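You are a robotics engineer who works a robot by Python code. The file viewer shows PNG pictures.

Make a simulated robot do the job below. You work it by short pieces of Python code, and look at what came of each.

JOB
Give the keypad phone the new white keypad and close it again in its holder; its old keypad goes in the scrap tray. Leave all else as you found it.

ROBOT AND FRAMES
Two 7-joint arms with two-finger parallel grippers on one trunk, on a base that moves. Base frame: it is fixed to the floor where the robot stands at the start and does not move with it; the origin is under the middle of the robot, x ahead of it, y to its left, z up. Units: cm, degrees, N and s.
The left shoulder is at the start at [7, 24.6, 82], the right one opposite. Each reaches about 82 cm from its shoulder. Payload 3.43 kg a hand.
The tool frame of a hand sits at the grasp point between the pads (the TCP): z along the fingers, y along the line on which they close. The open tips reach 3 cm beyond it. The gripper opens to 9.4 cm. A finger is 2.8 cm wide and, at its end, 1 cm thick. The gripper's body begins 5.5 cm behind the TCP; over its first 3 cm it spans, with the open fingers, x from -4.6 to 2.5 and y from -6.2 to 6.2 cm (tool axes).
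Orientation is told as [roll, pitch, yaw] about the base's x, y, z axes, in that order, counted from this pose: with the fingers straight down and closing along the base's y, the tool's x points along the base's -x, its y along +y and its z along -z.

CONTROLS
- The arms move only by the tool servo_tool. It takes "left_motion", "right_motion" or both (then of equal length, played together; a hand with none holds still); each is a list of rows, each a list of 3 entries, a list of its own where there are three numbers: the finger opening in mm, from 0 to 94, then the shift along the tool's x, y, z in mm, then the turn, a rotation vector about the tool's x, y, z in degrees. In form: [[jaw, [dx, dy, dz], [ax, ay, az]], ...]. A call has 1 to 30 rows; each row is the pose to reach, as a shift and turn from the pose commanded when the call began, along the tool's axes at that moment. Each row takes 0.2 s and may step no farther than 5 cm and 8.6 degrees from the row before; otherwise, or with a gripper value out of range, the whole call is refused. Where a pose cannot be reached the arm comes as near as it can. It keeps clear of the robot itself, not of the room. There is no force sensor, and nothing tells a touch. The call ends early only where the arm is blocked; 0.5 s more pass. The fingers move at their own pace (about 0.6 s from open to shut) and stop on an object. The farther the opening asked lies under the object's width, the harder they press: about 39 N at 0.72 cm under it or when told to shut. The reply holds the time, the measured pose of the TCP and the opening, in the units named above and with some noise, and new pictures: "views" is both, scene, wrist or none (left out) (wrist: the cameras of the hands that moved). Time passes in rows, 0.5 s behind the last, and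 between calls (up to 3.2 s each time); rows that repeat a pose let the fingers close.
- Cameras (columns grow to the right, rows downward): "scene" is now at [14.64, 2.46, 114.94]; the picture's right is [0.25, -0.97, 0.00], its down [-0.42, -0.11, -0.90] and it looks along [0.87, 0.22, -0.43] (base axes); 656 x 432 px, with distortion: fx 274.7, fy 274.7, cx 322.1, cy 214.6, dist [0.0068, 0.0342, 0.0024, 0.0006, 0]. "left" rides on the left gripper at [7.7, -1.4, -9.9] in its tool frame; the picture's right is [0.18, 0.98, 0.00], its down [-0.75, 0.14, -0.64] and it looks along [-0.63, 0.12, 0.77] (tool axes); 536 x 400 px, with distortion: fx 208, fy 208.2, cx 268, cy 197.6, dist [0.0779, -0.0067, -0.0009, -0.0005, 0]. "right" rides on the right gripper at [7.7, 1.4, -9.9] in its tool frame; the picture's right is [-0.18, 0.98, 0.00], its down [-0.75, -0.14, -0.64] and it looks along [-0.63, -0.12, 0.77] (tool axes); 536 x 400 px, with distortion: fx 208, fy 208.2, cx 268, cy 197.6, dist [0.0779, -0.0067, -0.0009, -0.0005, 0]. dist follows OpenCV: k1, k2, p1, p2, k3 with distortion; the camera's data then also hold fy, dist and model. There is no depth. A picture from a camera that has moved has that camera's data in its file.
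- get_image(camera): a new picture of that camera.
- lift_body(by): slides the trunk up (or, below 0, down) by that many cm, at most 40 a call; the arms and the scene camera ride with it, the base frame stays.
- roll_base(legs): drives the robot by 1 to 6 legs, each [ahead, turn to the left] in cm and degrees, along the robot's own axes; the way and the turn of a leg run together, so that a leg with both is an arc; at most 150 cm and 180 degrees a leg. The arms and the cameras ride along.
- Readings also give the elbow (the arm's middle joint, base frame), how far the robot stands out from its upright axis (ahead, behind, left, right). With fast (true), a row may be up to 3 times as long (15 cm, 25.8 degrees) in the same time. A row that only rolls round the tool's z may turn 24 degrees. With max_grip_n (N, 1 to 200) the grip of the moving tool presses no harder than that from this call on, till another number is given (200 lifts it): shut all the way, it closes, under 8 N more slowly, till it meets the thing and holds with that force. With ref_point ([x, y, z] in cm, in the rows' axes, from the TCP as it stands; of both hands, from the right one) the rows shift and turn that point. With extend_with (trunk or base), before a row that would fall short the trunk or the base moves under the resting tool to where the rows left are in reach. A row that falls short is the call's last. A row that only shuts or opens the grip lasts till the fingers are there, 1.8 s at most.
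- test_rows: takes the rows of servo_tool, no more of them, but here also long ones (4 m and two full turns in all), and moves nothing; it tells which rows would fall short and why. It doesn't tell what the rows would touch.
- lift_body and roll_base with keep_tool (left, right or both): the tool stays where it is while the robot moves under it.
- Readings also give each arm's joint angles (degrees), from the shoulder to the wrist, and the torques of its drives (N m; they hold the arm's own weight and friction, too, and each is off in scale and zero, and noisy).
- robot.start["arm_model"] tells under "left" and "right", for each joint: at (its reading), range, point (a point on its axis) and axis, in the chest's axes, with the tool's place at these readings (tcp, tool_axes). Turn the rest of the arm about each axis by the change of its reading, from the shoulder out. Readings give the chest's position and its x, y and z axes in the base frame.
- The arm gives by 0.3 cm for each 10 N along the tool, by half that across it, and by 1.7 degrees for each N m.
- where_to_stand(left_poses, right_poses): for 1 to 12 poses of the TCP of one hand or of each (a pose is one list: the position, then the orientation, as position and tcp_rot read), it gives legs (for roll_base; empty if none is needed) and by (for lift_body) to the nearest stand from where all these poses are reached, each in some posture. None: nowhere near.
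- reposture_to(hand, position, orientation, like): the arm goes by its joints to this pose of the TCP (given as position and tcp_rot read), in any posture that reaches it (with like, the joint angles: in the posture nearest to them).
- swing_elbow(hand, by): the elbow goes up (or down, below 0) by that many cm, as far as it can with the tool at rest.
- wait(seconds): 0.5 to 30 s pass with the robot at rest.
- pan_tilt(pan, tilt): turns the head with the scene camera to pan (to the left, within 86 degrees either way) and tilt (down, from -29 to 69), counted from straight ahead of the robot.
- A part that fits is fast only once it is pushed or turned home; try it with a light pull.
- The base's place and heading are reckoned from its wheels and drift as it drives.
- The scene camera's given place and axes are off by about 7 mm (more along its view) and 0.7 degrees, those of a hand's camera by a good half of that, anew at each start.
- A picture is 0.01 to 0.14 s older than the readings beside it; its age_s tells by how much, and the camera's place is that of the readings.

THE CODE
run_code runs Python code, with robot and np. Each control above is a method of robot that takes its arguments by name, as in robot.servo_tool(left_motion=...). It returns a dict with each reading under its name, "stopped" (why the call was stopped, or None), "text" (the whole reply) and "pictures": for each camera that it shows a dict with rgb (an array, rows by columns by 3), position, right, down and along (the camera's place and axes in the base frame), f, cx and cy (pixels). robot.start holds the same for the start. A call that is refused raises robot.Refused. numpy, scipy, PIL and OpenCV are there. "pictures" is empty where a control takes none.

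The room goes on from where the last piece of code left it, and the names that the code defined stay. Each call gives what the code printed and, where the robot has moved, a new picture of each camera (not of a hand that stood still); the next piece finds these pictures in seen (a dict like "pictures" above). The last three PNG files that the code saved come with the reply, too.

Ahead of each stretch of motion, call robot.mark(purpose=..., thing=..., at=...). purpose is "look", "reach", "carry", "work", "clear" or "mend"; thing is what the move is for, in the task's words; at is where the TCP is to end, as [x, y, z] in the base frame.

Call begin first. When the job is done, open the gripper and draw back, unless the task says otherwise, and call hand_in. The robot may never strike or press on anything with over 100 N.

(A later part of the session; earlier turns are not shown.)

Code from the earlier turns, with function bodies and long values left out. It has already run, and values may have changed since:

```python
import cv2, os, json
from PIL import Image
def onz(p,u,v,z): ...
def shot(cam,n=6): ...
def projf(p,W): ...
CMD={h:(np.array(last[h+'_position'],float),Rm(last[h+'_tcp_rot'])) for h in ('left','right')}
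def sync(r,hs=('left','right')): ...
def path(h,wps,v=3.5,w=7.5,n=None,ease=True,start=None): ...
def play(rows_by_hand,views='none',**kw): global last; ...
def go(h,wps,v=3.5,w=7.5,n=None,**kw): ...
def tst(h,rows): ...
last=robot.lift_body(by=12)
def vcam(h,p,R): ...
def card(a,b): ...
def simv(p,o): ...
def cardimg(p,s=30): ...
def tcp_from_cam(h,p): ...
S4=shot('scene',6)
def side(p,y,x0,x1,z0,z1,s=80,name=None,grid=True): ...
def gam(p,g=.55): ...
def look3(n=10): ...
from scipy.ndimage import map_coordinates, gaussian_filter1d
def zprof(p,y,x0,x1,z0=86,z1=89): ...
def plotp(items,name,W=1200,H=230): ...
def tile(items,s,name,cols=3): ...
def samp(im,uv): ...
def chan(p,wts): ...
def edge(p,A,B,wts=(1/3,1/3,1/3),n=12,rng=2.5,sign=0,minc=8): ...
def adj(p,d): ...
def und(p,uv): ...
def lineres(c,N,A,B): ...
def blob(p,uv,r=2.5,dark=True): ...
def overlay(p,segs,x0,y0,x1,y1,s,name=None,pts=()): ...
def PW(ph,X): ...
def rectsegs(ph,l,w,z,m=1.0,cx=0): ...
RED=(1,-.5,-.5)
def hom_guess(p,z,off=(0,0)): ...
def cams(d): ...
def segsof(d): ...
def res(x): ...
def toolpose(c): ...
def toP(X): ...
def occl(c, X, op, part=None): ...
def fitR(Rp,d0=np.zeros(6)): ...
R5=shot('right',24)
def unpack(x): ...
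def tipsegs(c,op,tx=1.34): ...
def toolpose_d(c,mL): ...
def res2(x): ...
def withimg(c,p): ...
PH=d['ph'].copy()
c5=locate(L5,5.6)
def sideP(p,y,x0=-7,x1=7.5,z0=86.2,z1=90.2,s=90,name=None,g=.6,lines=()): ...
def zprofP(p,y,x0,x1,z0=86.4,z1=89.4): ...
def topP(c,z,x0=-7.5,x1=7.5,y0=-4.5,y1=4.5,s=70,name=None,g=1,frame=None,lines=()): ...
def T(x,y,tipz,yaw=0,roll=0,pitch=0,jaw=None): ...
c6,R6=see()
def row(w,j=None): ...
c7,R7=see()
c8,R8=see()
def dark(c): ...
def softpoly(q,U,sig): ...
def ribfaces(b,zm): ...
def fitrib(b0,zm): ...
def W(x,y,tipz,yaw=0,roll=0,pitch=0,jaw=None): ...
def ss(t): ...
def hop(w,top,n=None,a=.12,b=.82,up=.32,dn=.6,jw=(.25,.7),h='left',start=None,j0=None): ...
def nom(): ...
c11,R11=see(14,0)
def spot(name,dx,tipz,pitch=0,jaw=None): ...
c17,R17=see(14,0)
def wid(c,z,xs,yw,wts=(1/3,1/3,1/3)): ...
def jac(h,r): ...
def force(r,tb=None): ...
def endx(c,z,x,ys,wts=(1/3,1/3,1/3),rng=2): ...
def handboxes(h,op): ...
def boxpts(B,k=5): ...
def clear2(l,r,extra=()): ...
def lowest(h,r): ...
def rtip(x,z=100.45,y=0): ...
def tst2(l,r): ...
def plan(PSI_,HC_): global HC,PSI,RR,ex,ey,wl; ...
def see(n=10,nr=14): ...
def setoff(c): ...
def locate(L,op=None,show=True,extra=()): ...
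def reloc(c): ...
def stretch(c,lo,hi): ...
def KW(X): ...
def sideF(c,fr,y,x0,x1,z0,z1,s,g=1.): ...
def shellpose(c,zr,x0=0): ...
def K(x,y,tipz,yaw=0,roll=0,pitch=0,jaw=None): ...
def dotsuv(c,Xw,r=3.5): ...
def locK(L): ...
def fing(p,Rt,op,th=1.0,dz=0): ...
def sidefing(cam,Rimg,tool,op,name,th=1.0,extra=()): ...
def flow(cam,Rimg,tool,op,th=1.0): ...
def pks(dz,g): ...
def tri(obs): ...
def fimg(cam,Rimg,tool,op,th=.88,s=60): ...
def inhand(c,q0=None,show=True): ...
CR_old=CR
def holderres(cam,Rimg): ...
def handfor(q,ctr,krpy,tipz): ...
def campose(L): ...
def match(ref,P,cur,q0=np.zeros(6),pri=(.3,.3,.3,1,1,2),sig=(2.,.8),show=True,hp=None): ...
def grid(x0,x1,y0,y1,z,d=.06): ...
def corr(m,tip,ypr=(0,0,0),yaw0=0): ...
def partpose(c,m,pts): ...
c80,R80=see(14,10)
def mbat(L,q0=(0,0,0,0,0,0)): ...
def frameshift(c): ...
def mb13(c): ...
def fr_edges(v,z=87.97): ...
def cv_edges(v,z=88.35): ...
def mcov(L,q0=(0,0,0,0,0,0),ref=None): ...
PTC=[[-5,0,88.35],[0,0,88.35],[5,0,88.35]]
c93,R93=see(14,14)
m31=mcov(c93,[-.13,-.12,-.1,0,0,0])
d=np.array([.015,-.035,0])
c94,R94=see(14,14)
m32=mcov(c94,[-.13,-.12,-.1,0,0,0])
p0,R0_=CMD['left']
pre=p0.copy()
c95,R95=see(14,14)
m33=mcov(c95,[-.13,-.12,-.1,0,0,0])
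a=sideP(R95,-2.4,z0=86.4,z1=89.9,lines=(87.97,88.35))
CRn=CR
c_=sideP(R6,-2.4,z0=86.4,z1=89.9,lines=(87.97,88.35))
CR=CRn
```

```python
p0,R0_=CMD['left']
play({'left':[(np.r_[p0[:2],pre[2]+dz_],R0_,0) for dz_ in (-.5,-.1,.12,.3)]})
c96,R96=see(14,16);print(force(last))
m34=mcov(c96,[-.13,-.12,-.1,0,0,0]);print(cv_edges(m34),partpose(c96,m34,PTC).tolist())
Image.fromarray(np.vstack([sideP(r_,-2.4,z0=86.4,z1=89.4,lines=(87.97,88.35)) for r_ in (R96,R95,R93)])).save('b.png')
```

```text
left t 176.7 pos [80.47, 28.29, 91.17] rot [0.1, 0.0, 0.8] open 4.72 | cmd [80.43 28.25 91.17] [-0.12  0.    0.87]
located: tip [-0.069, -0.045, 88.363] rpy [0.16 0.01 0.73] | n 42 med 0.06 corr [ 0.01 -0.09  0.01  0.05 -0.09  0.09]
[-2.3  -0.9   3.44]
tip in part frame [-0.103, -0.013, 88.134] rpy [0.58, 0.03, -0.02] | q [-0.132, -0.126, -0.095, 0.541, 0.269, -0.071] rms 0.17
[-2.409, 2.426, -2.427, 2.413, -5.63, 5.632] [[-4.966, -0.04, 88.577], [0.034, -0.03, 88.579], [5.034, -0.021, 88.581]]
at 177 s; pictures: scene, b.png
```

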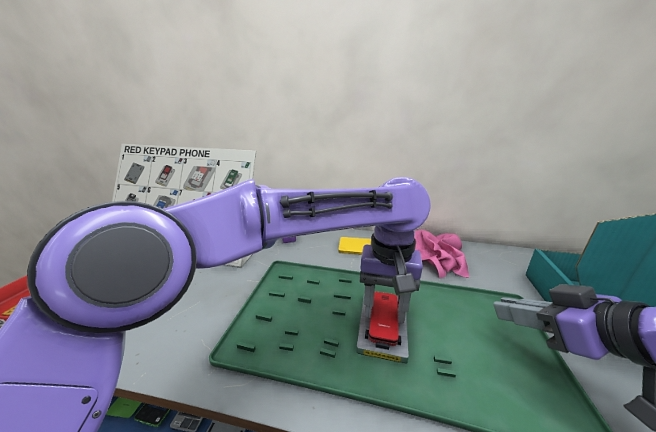

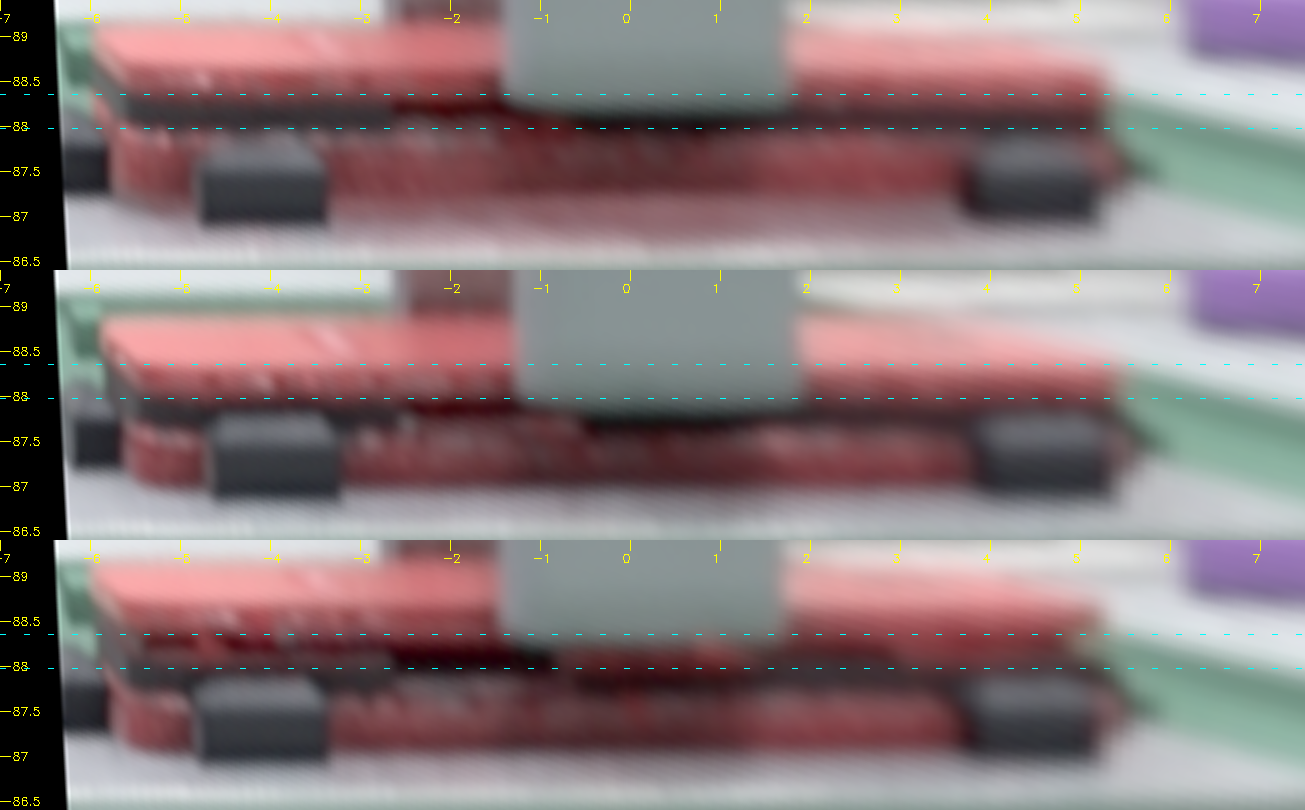

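```python
def blk(v):
    o=[]
    for s in (-1,1):
        e=edge(v,*PW(PH,[[-4.7,s*3.02,87.4],[-3.7,s*3.02,87.4]]),(1/3,1/3,1/3),n=5,rng=2.5);o.append(np.mean([toP(onz(v,*q,87.4))[1] for q in e]) if len(e) else np.nan)
    return o
for n_ in ('c5','c6','c7'):
    v=globals()[n_];b_=blk(v);f_=wid(v,88.35,(-3.3,-1.8),2.41,RED);print(n_,'cover',f_.round(3).tolist(),'blocks',np.round(b_,3).tolist(),'rel',round(f_.mean()-np.mean(b_),3))
for n_ in ('c11','c12','c13','c14','c17','c18','c19','c22','c23','c25','c26','c27','c30','c80','c83','c86','c88','c89'):
    v=globals()[n_];b_=blk(v);f_=wid(v,87.97,(-3.4,-2.8),2.4);print(n_,'frame',f_.round(3).tolist(),'blocks',np.round(b_,3).tolist(),'rel',round(float(f_.mean()-np.mean(b_)),3),'x',endx(v,87.97,-2.665,(2.0,2.3)))
CRn=CR;CR=CR_old
Image.fromarray(np.vstack([sideP(globals()[r_],-2.4,x0=-6.5,x1=6,z0=86.6,z1=88.6,s=100) for r_ in ('R4','R6','R7','R8','R12','R13','R14','R18')])).save('b.png');CR=CRn
```

```text
c5 cover [-2.409, 2.408] blocks [-3.051, 3.087] rel -0.019
c6 cover [-2.405, 2.416] blocks [-3.056, 3.096] rel -0.014
c7 cover [-2.446, 2.392] blocks [-3.054, 3.097] rel -0.048
c11 frame [-2.38, 2.428] blocks [-3.047, 3.085] rel 0.005 x -2.662
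c12 frame [-2.39, 2.43] blocks [-3.069, 3.088] rel 0.011 x -2.646
c13 frame [-2.373, 2.441] blocks [-3.068, 3.09] rel 0.023 x -2.651
c14 frame [-2.372, 2.448] blocks [-3.062, 3.089] rel 0.025 x -2.635
c17 frame [-2.363, 2.447] blocks [-3.054, 3.096] rel 0.021 x -2.65
c18 frame [-2.368, 2.448] blocks [-3.057, 3.1] rel 0.018 x -2.655
c19 frame [-2.384, 2.433] blocks [-3.057, 3.098] rel 0.004 x -2.658
c22 frame [-2.368, 2.45] blocks [-3.06, 3.098] rel 0.022 x -2.695
c23 frame [-2.372, 2.472] blocks [-3.059, 3.1] rel 0.029 x -2.673
c25 frame [-2.396, 2.419] blocks [-3.06, 3.099] rel -0.008 x -2.733
c26 frame [-2.398, 2.426] blocks [-3.056, 3.101] rel -0.008 x -2.725
c27 frame [-2.393, 2.427] blocks [-3.057, 3.098] rel -0.004 x -2.734
c30 frame [-2.386, 2.435] blocks [-3.059, 3.099] rel 0.005 x -2.709
c80 frame [-2.421, 2.389] blocks [-3.047, 3.109] rel -0.047 x -2.657
c83 frame [-2.45, 2.363] blocks [-3.076, 3.091] rel -0.051 x -2.642
c86 frame [-2.432, 2.376] blocks [-3.06, 3.094] rel -0.045 x -2.642
c88 frame [-2.452, 2.359] blocks [-3.066, 3.093] rel -0.06 x -2.643
c89 frame [-2.441, 2.36] blocks [-3.059, 3.092] rel -0.057 x -2.672
at 177 s; pictures: b.png
```

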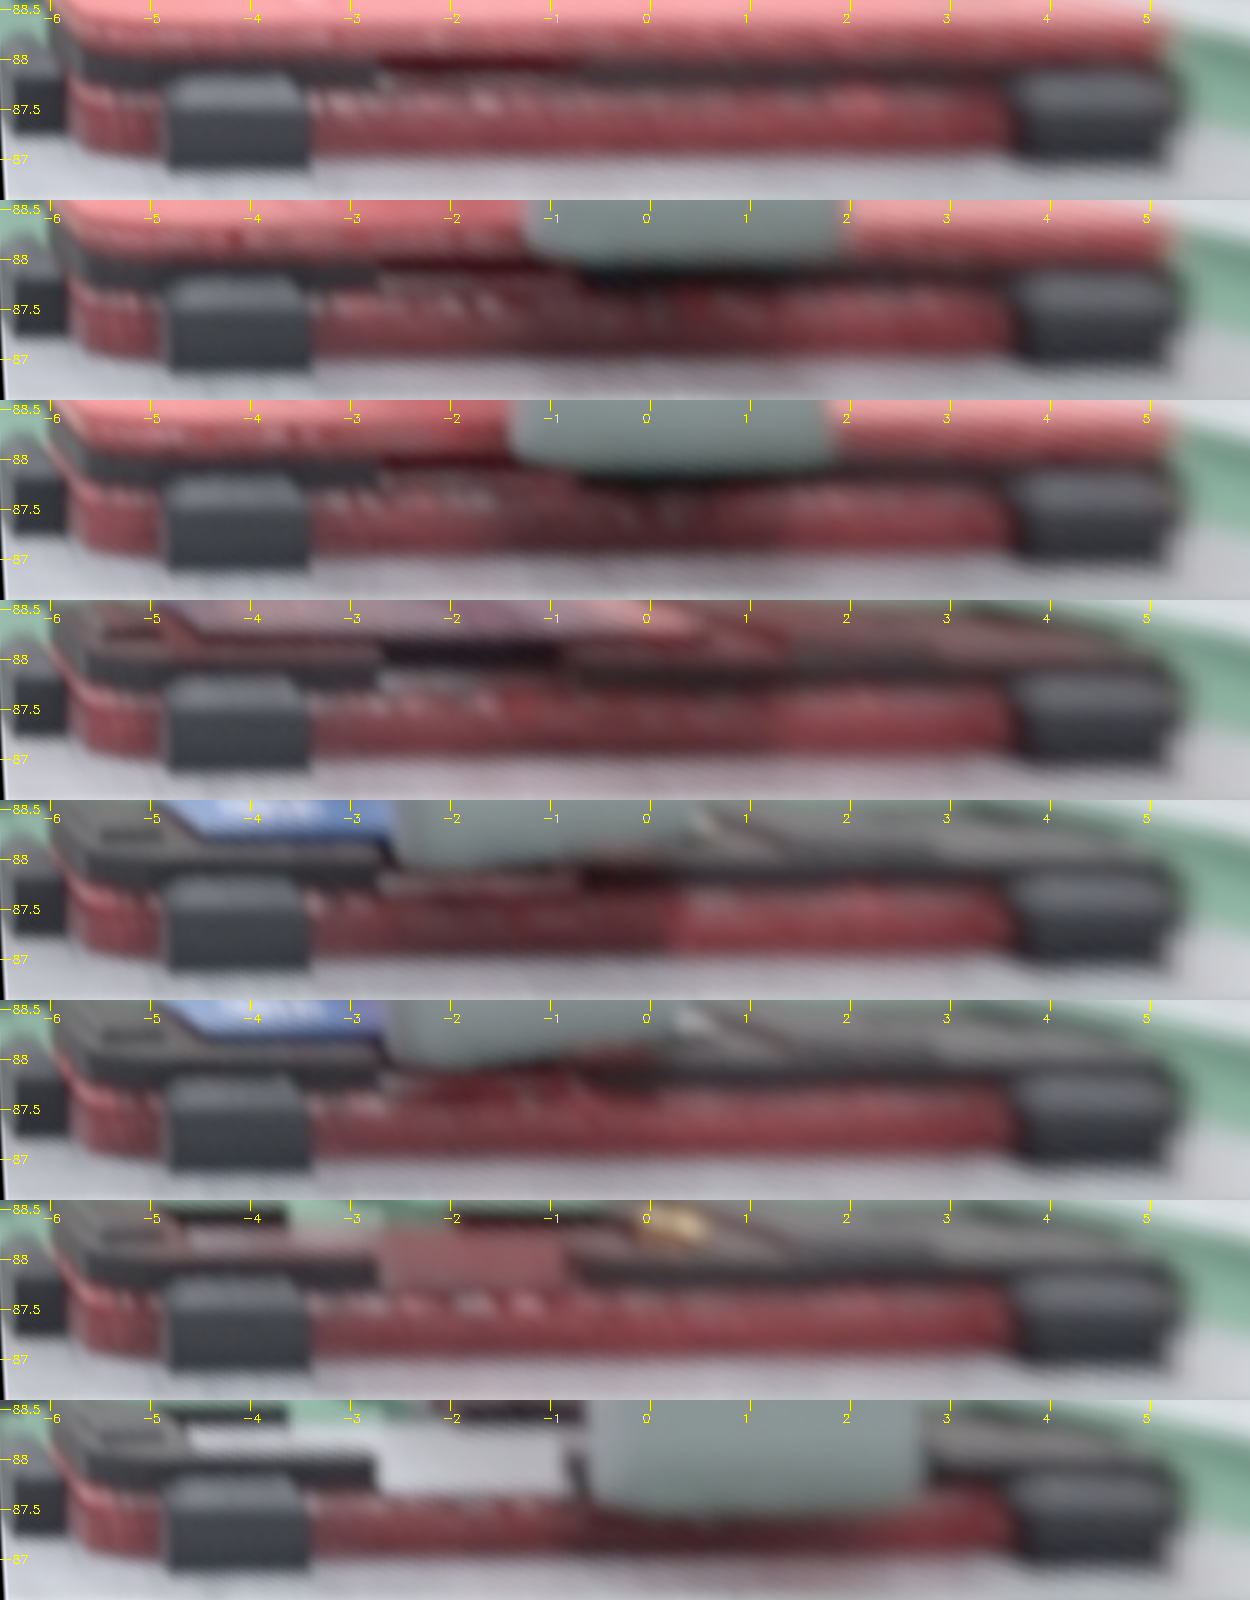

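```python
def xprof(p,cam,y,z0,z1,x0,x1):
    c=withimg(cam,p);xs=np.arange(x0,x1,.005);zs=np.linspace(z0,z1,25);X,Zz=np.meshgrid(xs,zs)
    uv=projf(c,PW(PH,np.stack([X.ravel(),np.full(X.size,y),Zz.ravel()],1)))
    return xs,np.stack([map_coordinates(p['rgb'][...,k].astype(float),[uv[:,1],uv[:,0]],order=3,mode='nearest').reshape(X.shape).mean(0) for k in range(3)],1)
def cen(xs,v,sign):
    g_=np.maximum(sign*np.gradient(gaussian_filter1d(v,3)),0);g_=np.maximum(g_-.35*g_.max(),0);return float(xs@g_/g_.sum())
for r_ in ('R4','R5','R6','R7','R8','R9','R12','R13','R14','R15','R18','R19','R22','R25','R30'):
    p=globals()[r_]
    if p is None: continue
    xs,a=xprof(p,CR_old,-2.4,87.25,87.5,-6.05,-5.5);e1=cen(xs,a[:,0]-a[:,2],1)
    xs,a=xprof(p,CR_old,-2.4,87.2,87.5,-3.7,-3.1);e2=cen(xs,a[:,0]-a[:,2],1)
    xs,a=xprof(p,CR_old,-2.4,87.25,87.6,-6.2,-5.7);e3=cen(xs,a[:,1],1)
    CRn=CR;CR=CR_old
    zs,b=zprofP(p,-2.4,-3.1,-2.0,86.8,87.35);z1=cen(zs,b[:,1],-1);zs,b=zprofP(p,-2.4,2.2,3.2,86.8,87.35);z3=cen(zs,b[:,1],-1)
    zs,b=zprofP(p,-2.4,-4.5,-3.7,86.6,87.2);z2=cen(zs,b[:,1],-1);zs,b=zprofP(p,-2.4,4,4.8,86.6,87.25);z4=cen(zs,b[:,1],-1);CR=CRn
    print(r_,'shell end - block',round(e1-e2,3),'endblock',round(e3-e2,3),'| shell bottom - block bottom',round(z1-z2,3),round(z3-z4,3))
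CRn=CR;CR=CR_old
Image.fromarray(np.hstack([sideP(globals()[r_],-2.4,x0=-6.3,x1=-4.4,z0=86.6,z1=89,s=150) for r_ in ('R4','R6','R7','R8','R12','R18')])).save('b.png');CR=CRn
Image.fromarray(np.vstack([np.hstack([topP(v,87.5,-6.4,-4.4,-3.2,3.2,110,g=.6) for v in vs]) for vs in ((c5,c6),(c7,c8),(c11,c17),(c94,c95),(c96,c80))])).save('a.png')
```

```text
R4 shell end - block -2.372 endblock -2.437 | shell bottom - block bottom 0.122 0.096
R5 shell end - block -2.357 endblock -2.434 | shell bottom - block bottom 0.135 0.114
R6 shell end - block -2.374 endblock -2.434 | shell bottom - block bottom 0.134 0.112
R7 shell end - block -2.371 endblock -2.446 | shell bottom - block bottom 0.161 0.115
R8 shell end - block -2.333 endblock -2.43 | shell bottom - block bottom 0.151 0.115
R9 shell end - block -2.356 endblock -2.432 | shell bottom - block bottom 0.131 0.113
R12 shell end - block -2.335 endblock -2.431 | shell bottom - block bottom 0.161 0.109
R13 shell end - block -2.358 endblock -2.415 | shell bottom - block bottom 0.147 0.119
R14 shell end - block -2.375 endblock -2.437 | shell bottom - block bottom 0.143 0.117
R15 shell end - block -2.394 endblock -2.452 | shell bottom - block bottom 0.14 0.122
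R18 shell end - block -2.361 endblock -2.438 | shell bottom - block bottom 0.142 0.117
R19 shell end - block -2.362 endblock -2.426 | shell bottom - block bottom 0.135 0.122
R22 shell end - block -2.402 endblock -2.444 | shell bottom - block bottom 0.137 0.133
R25 shell end - block -2.413 endblock -2.442 | shell bottom - block bottom 0.142 0.14
R30 shell end - block -2.418 endblock -2.447 | shell bottom - block bottom 0.138 0.129
at 177 s; pictures: b.png, a.png
```

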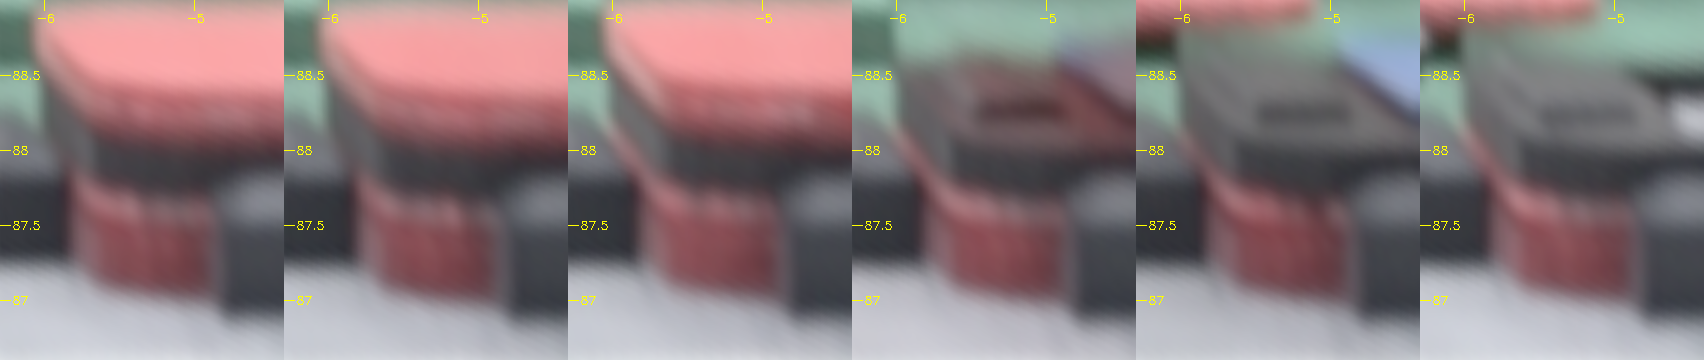

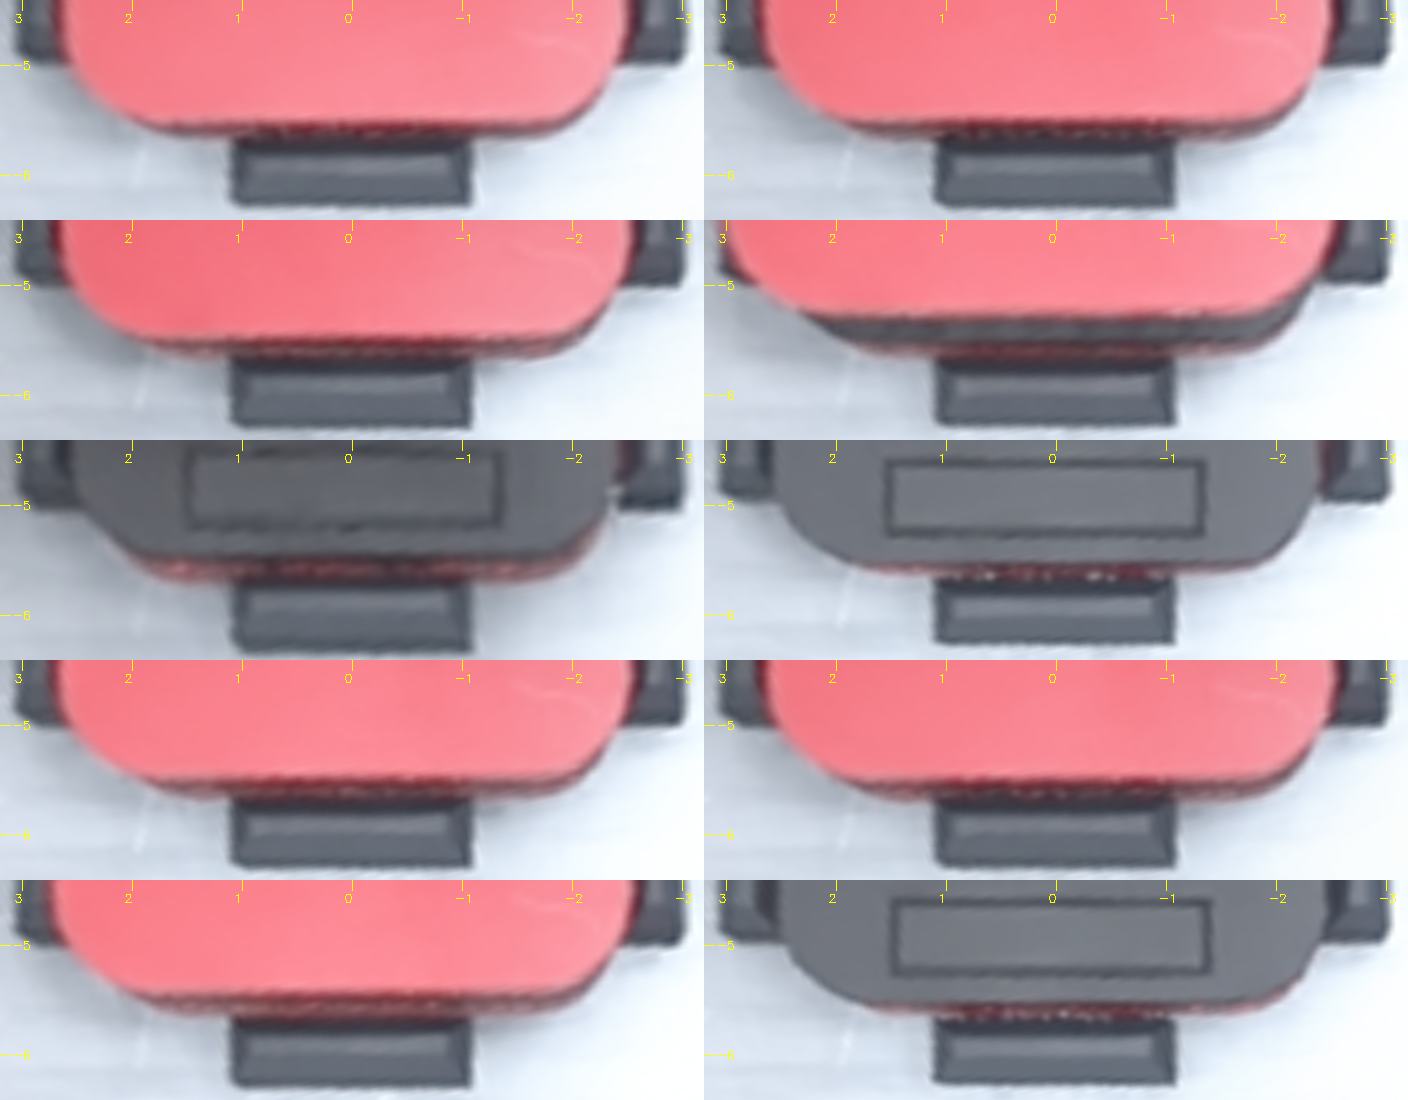

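```python
p0,R0_=CMD['left']
robot.mark(purpose='work',thing='keypad phone',at=np.round(np.r_[p0[:2],pre[2]-.1],2).tolist())
play({'left':[(p0+[0,dy_,dz_],R0_,0) for dy_,dz_ in ((.01,.2),(.025,.5),(.035,.8),(.04,.95))]})
c97,R97=see(14,16);print(force(last))
m35=mcov(c97,[-.13,-.12,-.1,0,0,0]);print(cv_edges(m35),partpose(c97,m35,PTC).tolist())
Image.fromarray(np.vstack([sideP(r_,-2.4,z0=86.4,z1=90.2,lines=(87.68,)) for r_ in (R97,R96)])).save('b.png')
```

```text
left t 177.9 pos [80.38, 28.34, 92.08] rot [0.1, 0.0, 0.8] open 4.72 | cmd [80.43 28.29 92.12] [-0.12  0.    0.87]
located: tip [-0.093, -0.005, 89.337] rpy [0.12 0.07 0.69] | n 39 med 0.04 corr [ 0.03 -0.05 -0.02  0.09 -0.03  0.11]
[-2.43 -0.3   3.13]
tip in part frame [-0.104, -0.014, 88.136] rpy [0.54, 0.05, -0.03] | q [-0.133, -0.127, -0.093, 0.502, 0.285, -0.078] rms 0.171
[-2.407, 2.423, -2.439, 2.4, -5.641, 5.63] [[-4.989, 0.006, 89.552], [0.011, 0.011, 89.55], [5.011, 0.016, 89.548]]
at 178 s; pictures: scene, left, b.png
```

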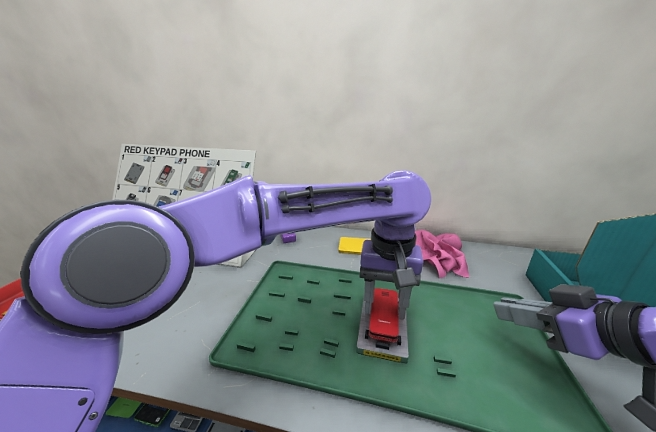

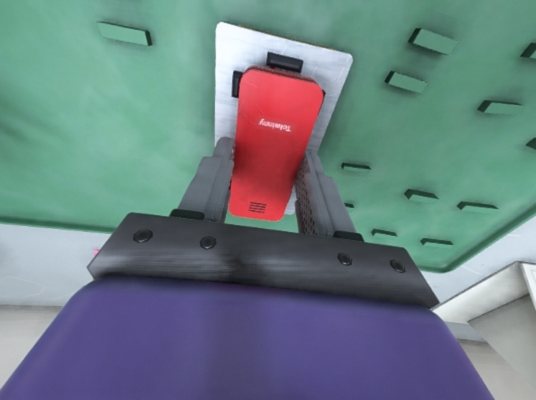

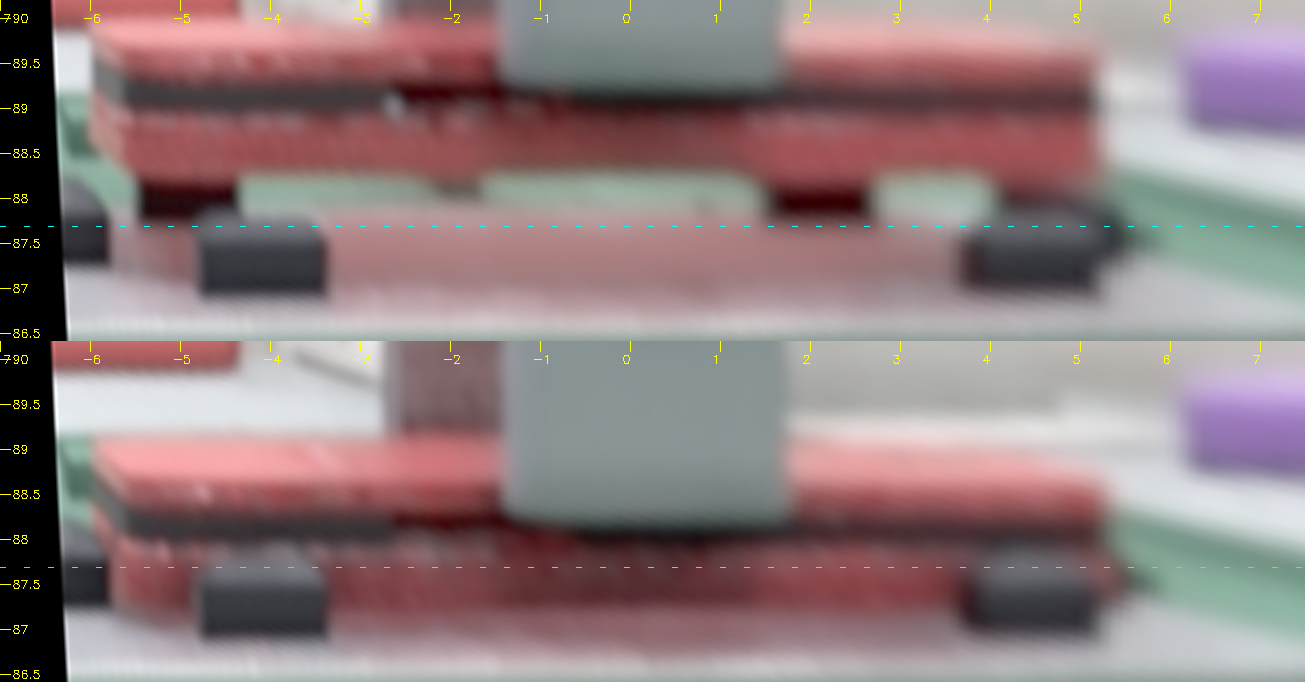

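```python
p0,R0_=CMD['left'];dzs=pre[2]-.03-p0[2]
play({'left':[(p0+[.01*f_,0,dzs*f_],R0_,0) for f_ in (.15,.4,.65,.87,1)]})
c98,R98=see(14,16);print(force(last))
m36=mcov(c98,[-.13,-.12,-.1,0,0,0]);print(cv_edges(m36),partpose(c98,m36,PTC).tolist())
Image.fromarray(np.vstack([sideP(r_,-2.4,z0=86.4,z1=89.4,lines=(87.97,88.35)) for r_ in (R98,R95)])).save('b.png')
```

```text
left t 179.2 pos [80.52, 28.22, 90.86] rot [0.1, 0.0, 0.8] open 4.72 | cmd [80.44 28.29 90.84] [-0.12  0.    0.87]
located: tip [-0.092, -0.046, 88.134] rpy [ 0.14 -0.01  0.74] | n 36 med 0.05 corr [-0.03  0.    0.05 -0.01 -0.11  0.06]
[-1.63 -1.05  2.09]
tip in part frame [-0.104, -0.014, 88.137] rpy [0.57, 0.06, -0.02] | q [-0.133, -0.126, -0.092, 0.531, 0.299, -0.067] rms 0.172
[-2.413, 2.429, -2.423, 2.414, -5.627, 5.63] [[-4.988, -0.04, 88.341], [0.012, -0.031, 88.347], [5.012, -0.021, 88.353]]
at 179 s; pictures: scene, left, b.png
```

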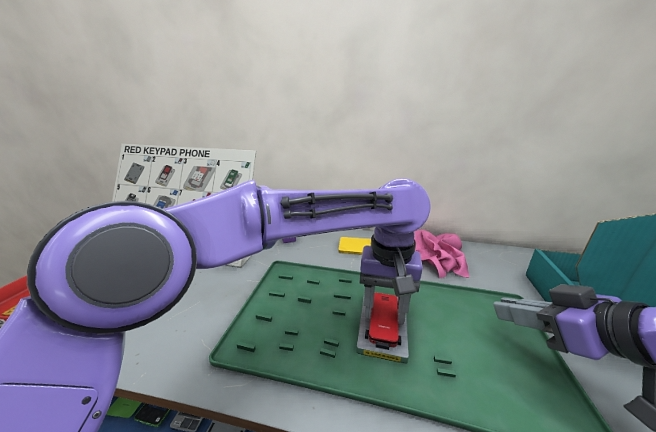

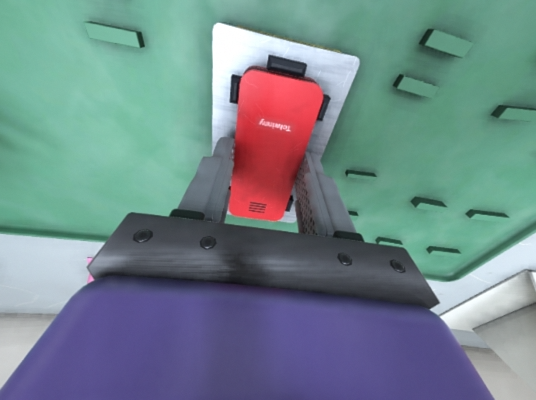

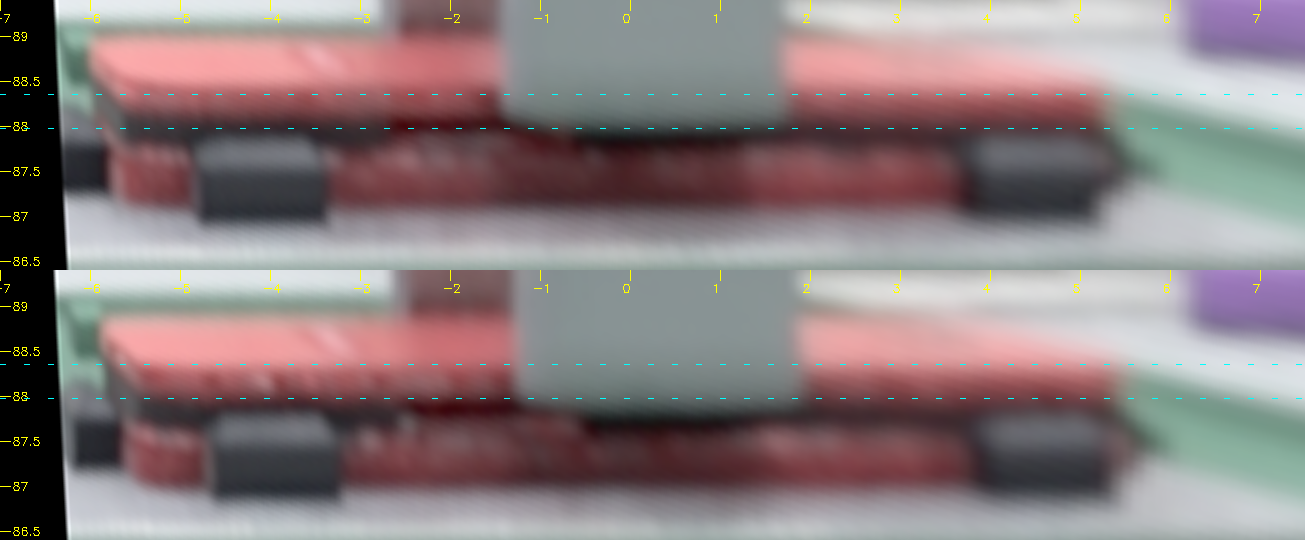

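```python
p0,R0_=CMD['left'];pre=p0.copy()
play({'left':[(p0+[0,.03,dz_],R0_,0) for dz_ in (-.1,-.5,-.95,-1.35)]})
c99,R99=see(14,16);print(force(last))
m37=mcov(c99,[-.13,-.12,-.1,0,0,0]);print(cv_edges(m37),partpose(c99,m37,PTC).tolist())
Image.fromarray(np.vstack([sideP(r_,-2.4,z0=86.4,z1=89.4,lines=(87.97,88.35)) for r_ in (R99,R95)])).save('b.png')
```

```text
left t 180.3 pos [80.38, 28.32, 90.86] rot [-0.1, -0.6, 1.0] open 4.73 | cmd [80.44 28.32 89.49] [-0.12  0.    0.87]
located: tip [-0.095, -0.042, 88.062] rpy [-0.17 -0.57  0.74] | n 36 med 0.04 corr [-0.03 -0.05 -0.08  0.03 -0.07  0.15]
[ -4.74   0.08 -23.62]
tip in part frame [-0.091, -0.008, 88.092] rpy [0.3, -0.38, -0.06] | q [-0.12, -0.121, -0.138, 0.27, -0.142, -0.103] rms 0.168
[-2.404, 2.425, -2.42, 2.406, -5.619, 5.634] [[-5.005, -0.043, 88.303], [-0.005, -0.031, 88.32], [4.995, -0.02, 88.337]]
at 180 s; pictures: scene, b.png
```

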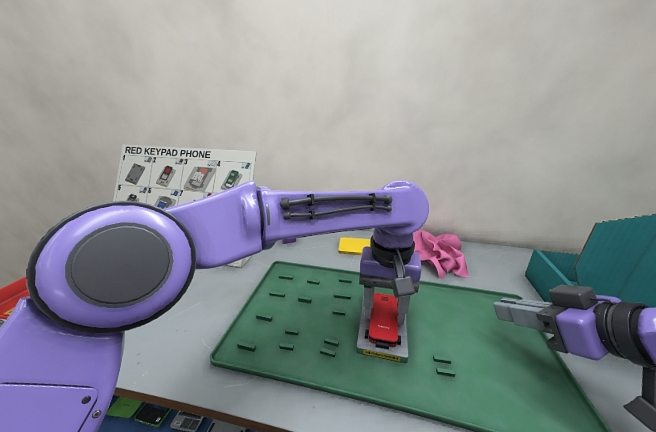

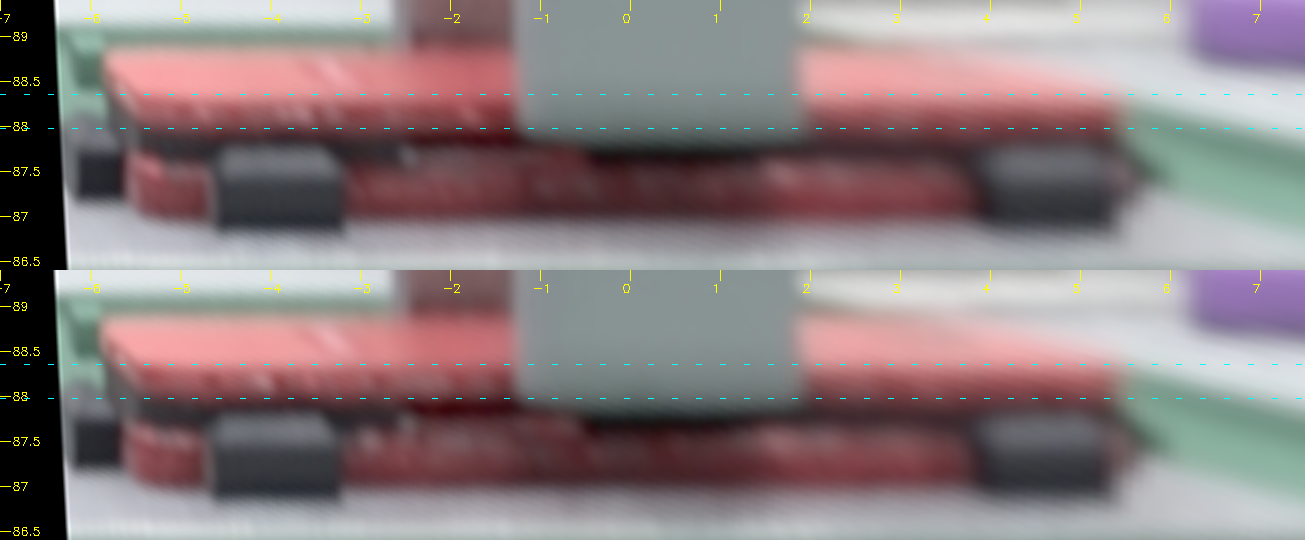

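```python
p0,R0_=CMD['left'];pz=np.r_[p0[:2],pre[2]-.2]
robot.mark(purpose='clear',thing='keypad phone',at=np.round(pz+[0,0,2.6],2).tolist())
play({'left':[(pz+[0,0,-.5],R0_,0),(pz,R0_,0),(pz,R0_,60),(pz+[0,0,.5],R0_,60),(pz+[0,0,1.6],R0_,60),(pz+[0,0,2.6],R0_,60)]})
c100,R100=see(16,20)
print(cv_edges(c100),cv_edges(c5))
a=sideP(R100,-2.4,z0=86.4,z1=89.4,lines=(87.97,88.35));CRn=CR;CR=CR_old;c_=sideP(R5,-2.4,z0=86.4,z1=89.4,lines=(87.97,88.35));CR=CRn
Image.fromarray(np.vstack([a,c_])).save('b.png')
Image.fromarray(np.hstack([topP(v,88.35,-6.5,6.2,-3.4,3.4,70,g=.8) for v in (c100,c5)])).save('a.png')
```

```text
left t 182.1 pos [80.45, 28.36, 93.38] rot [-0.3, 0.0, 1.0] open 6.01 | cmd [80.44 28.32 93.24] [-0.12  0.    0.87]
located: tip [-0.094, 0.038, 90.571] rpy [-0.2   0.16  0.77] | n 52 med 0.05 corr [ 0.02 -0.13 -0.11  0.01 -0.03  0.22]
[-2.446, 2.372, -2.45, 2.375, -5.624, 5.62] [-2.409, 2.408, -2.429, 2.405, -5.614, 5.623]
at 182 s; pictures: scene, left, b.png, a.png
```

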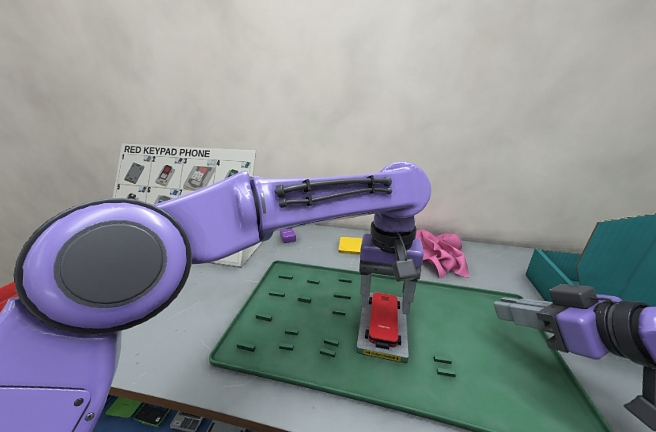

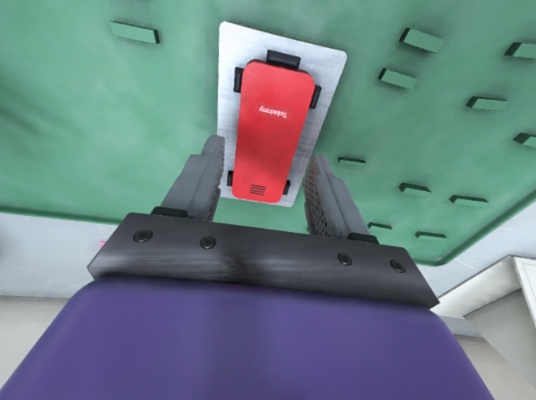

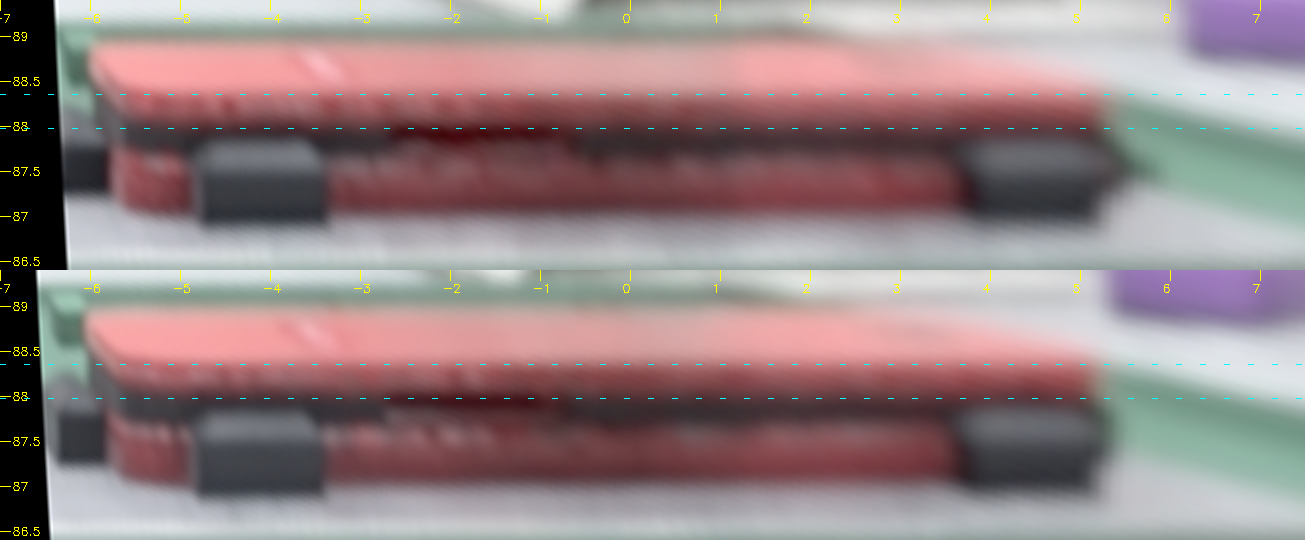

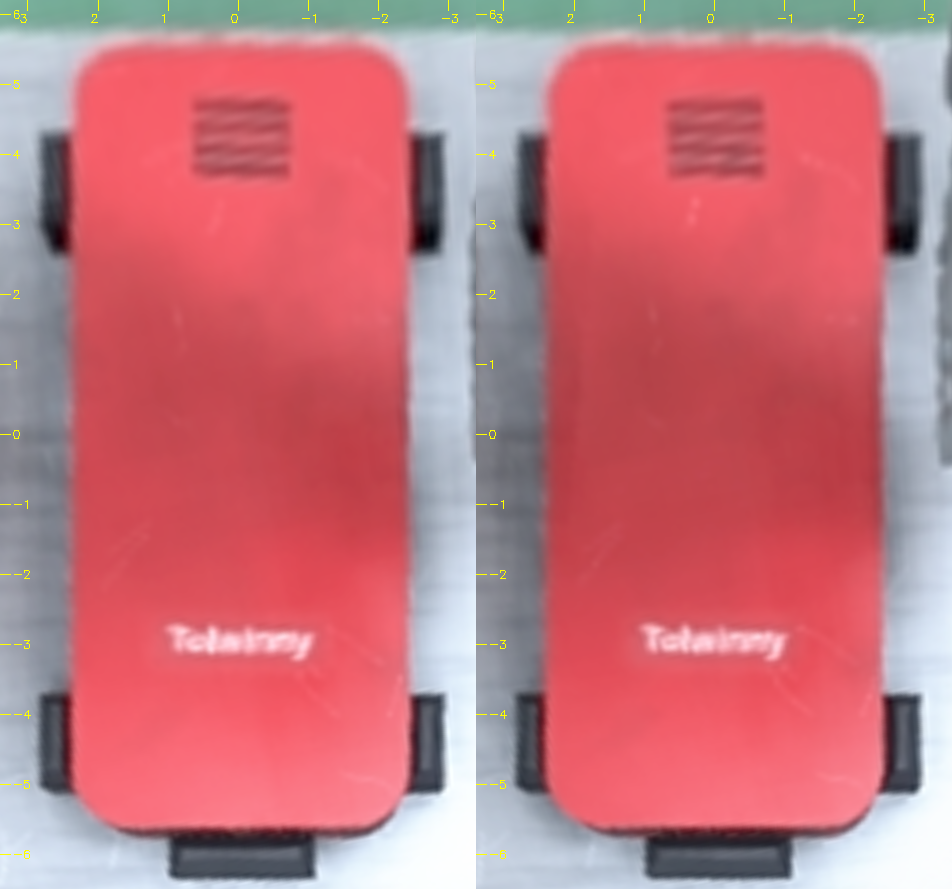

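```python
print(last['text'][:1500])
pl,Rl_=CMD['left'];pr,Rr_=CMD['right']
rl=path('left',[(pl+[-1,0,5],Rl_,70),(pl+[-7,2,12],Rl_,80)],n=8)
rr=path('right',[(pr+[-1,-2,3],Rr_,45),(pr+[-4,-5,8],Rr_,80)],n=8)
print(tst('left',rl));print(tst('right',rr));print([round(clear2(a_,b_),1) for a_,b_ in zip(rl,rr)])
```

```text
t: 182.1
left_position: [80.45, 28.36, 93.38]
left_tcp_rot: [-0.3, 0.0, 1.0]
left_opening: 6.01
left_joint angles: [137.8, 0.0, 46.9, 66.3, 1.2, -99.5, 74.2]
left_joint torques: [17.11, 4.3, 3.49, -7.44, 0.04, -0.11, 0.11]
left_elbow: [54.96, 50.13, 113.92]
right_position: [82.18, 7.26, 92.69]
right_tcp_rot: [-0.6, -58.0, 42.6]
right_opening: 1.0
right_joint angles: [114.6, 73.1, 78.0, 115.9, -67.5, -45.7, 12.4]
right_joint torques: [15.99, -5.34, 11.42, -2.07, -0.06, 0.54, -0.03]
right_elbow: [43.7, -23.57, 98.14]
left joints allow a turn about the tool's z of: [300.0, -110.0]
trunk travel left (down, up): [-52.0, 32.0]
robot x, y, heading: [26.69, 27.96, -0.5]
stands out: [59.2, 27.2, 31.3, 58.5]
chest position: [26.69, 27.92, 93.82]
chest axes: [[1.0, -0.0065, -0.0001], [0.0065, 1.0, 0.0002], [0.0001, -0.0002, 1.0]]
head pan, tilt: [14.3, 25.8]
every row is in reach
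every row is in reach
[np.float64(11.8), np.float64(12.6), np.float64(13.2), np.float64(14.0), np.float64(14.8), np.float64(15.6), np.float64(16.4), np.float64(16.9)]
at 182 s; pictures: scene
```

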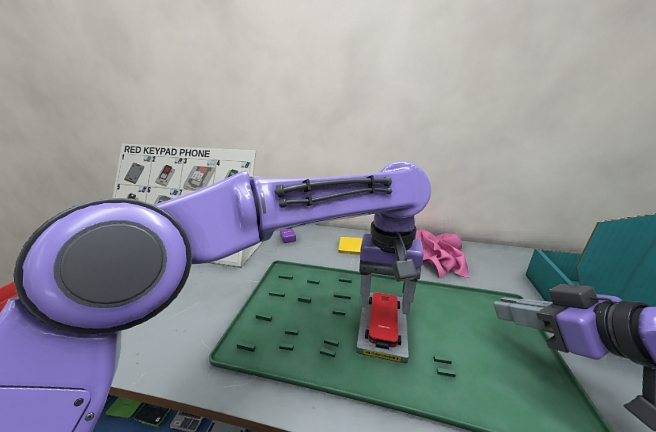

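```python
rr=path('right',[(pr+[-2,-.5,3],Rr_,45),(pr+[-7,-2,9],Rr_,80)],n=8)
print(tst('right',rr),min(clear2(a_,b_) for a_,b_ in zip(rl,rr)))
robot.mark(purpose='clear',thing='keypad phone',at=np.round(rl[-1][0],2).tolist())
play({'left':rl,'right':rr})
SF=shot('scene',10);Image.fromarray(cv2.resize(SF['rgb'],None,fx=2,fy=2,interpolation=cv2.INTER_CUBIC)).save('a.png')
Image.fromarray(cv2.resize(S4['rgb'],None,fx=2,fy=2,interpolation=cv2.INTER_CUBIC)).save('b.png')
LF=shot('left',8);Image.fromarray(cv2.resize(LF['rgb'],None,fx=2,fy=2,interpolation=cv2.INTER_CUBIC)).save('c.png')
```

```text
every row is in reach 11.561678288835395
left t 184.2 pos [73.33, 30.14, 105.33] rot [-0.3, -0.2, 0.9] open 7.94 | cmd [ 73.44  30.32 105.24] [-0.12  0.    0.87]
right t 184.2 pos [75.29, 5.16, 101.74] rot [-0.6, -58.0, 42.3] open 7.97 | cmd [ 75.21   5.31 101.48] [ -0. -58.  42.]
at 184 s; pictures: scene, right, left, a.png, b.png, c.png
```

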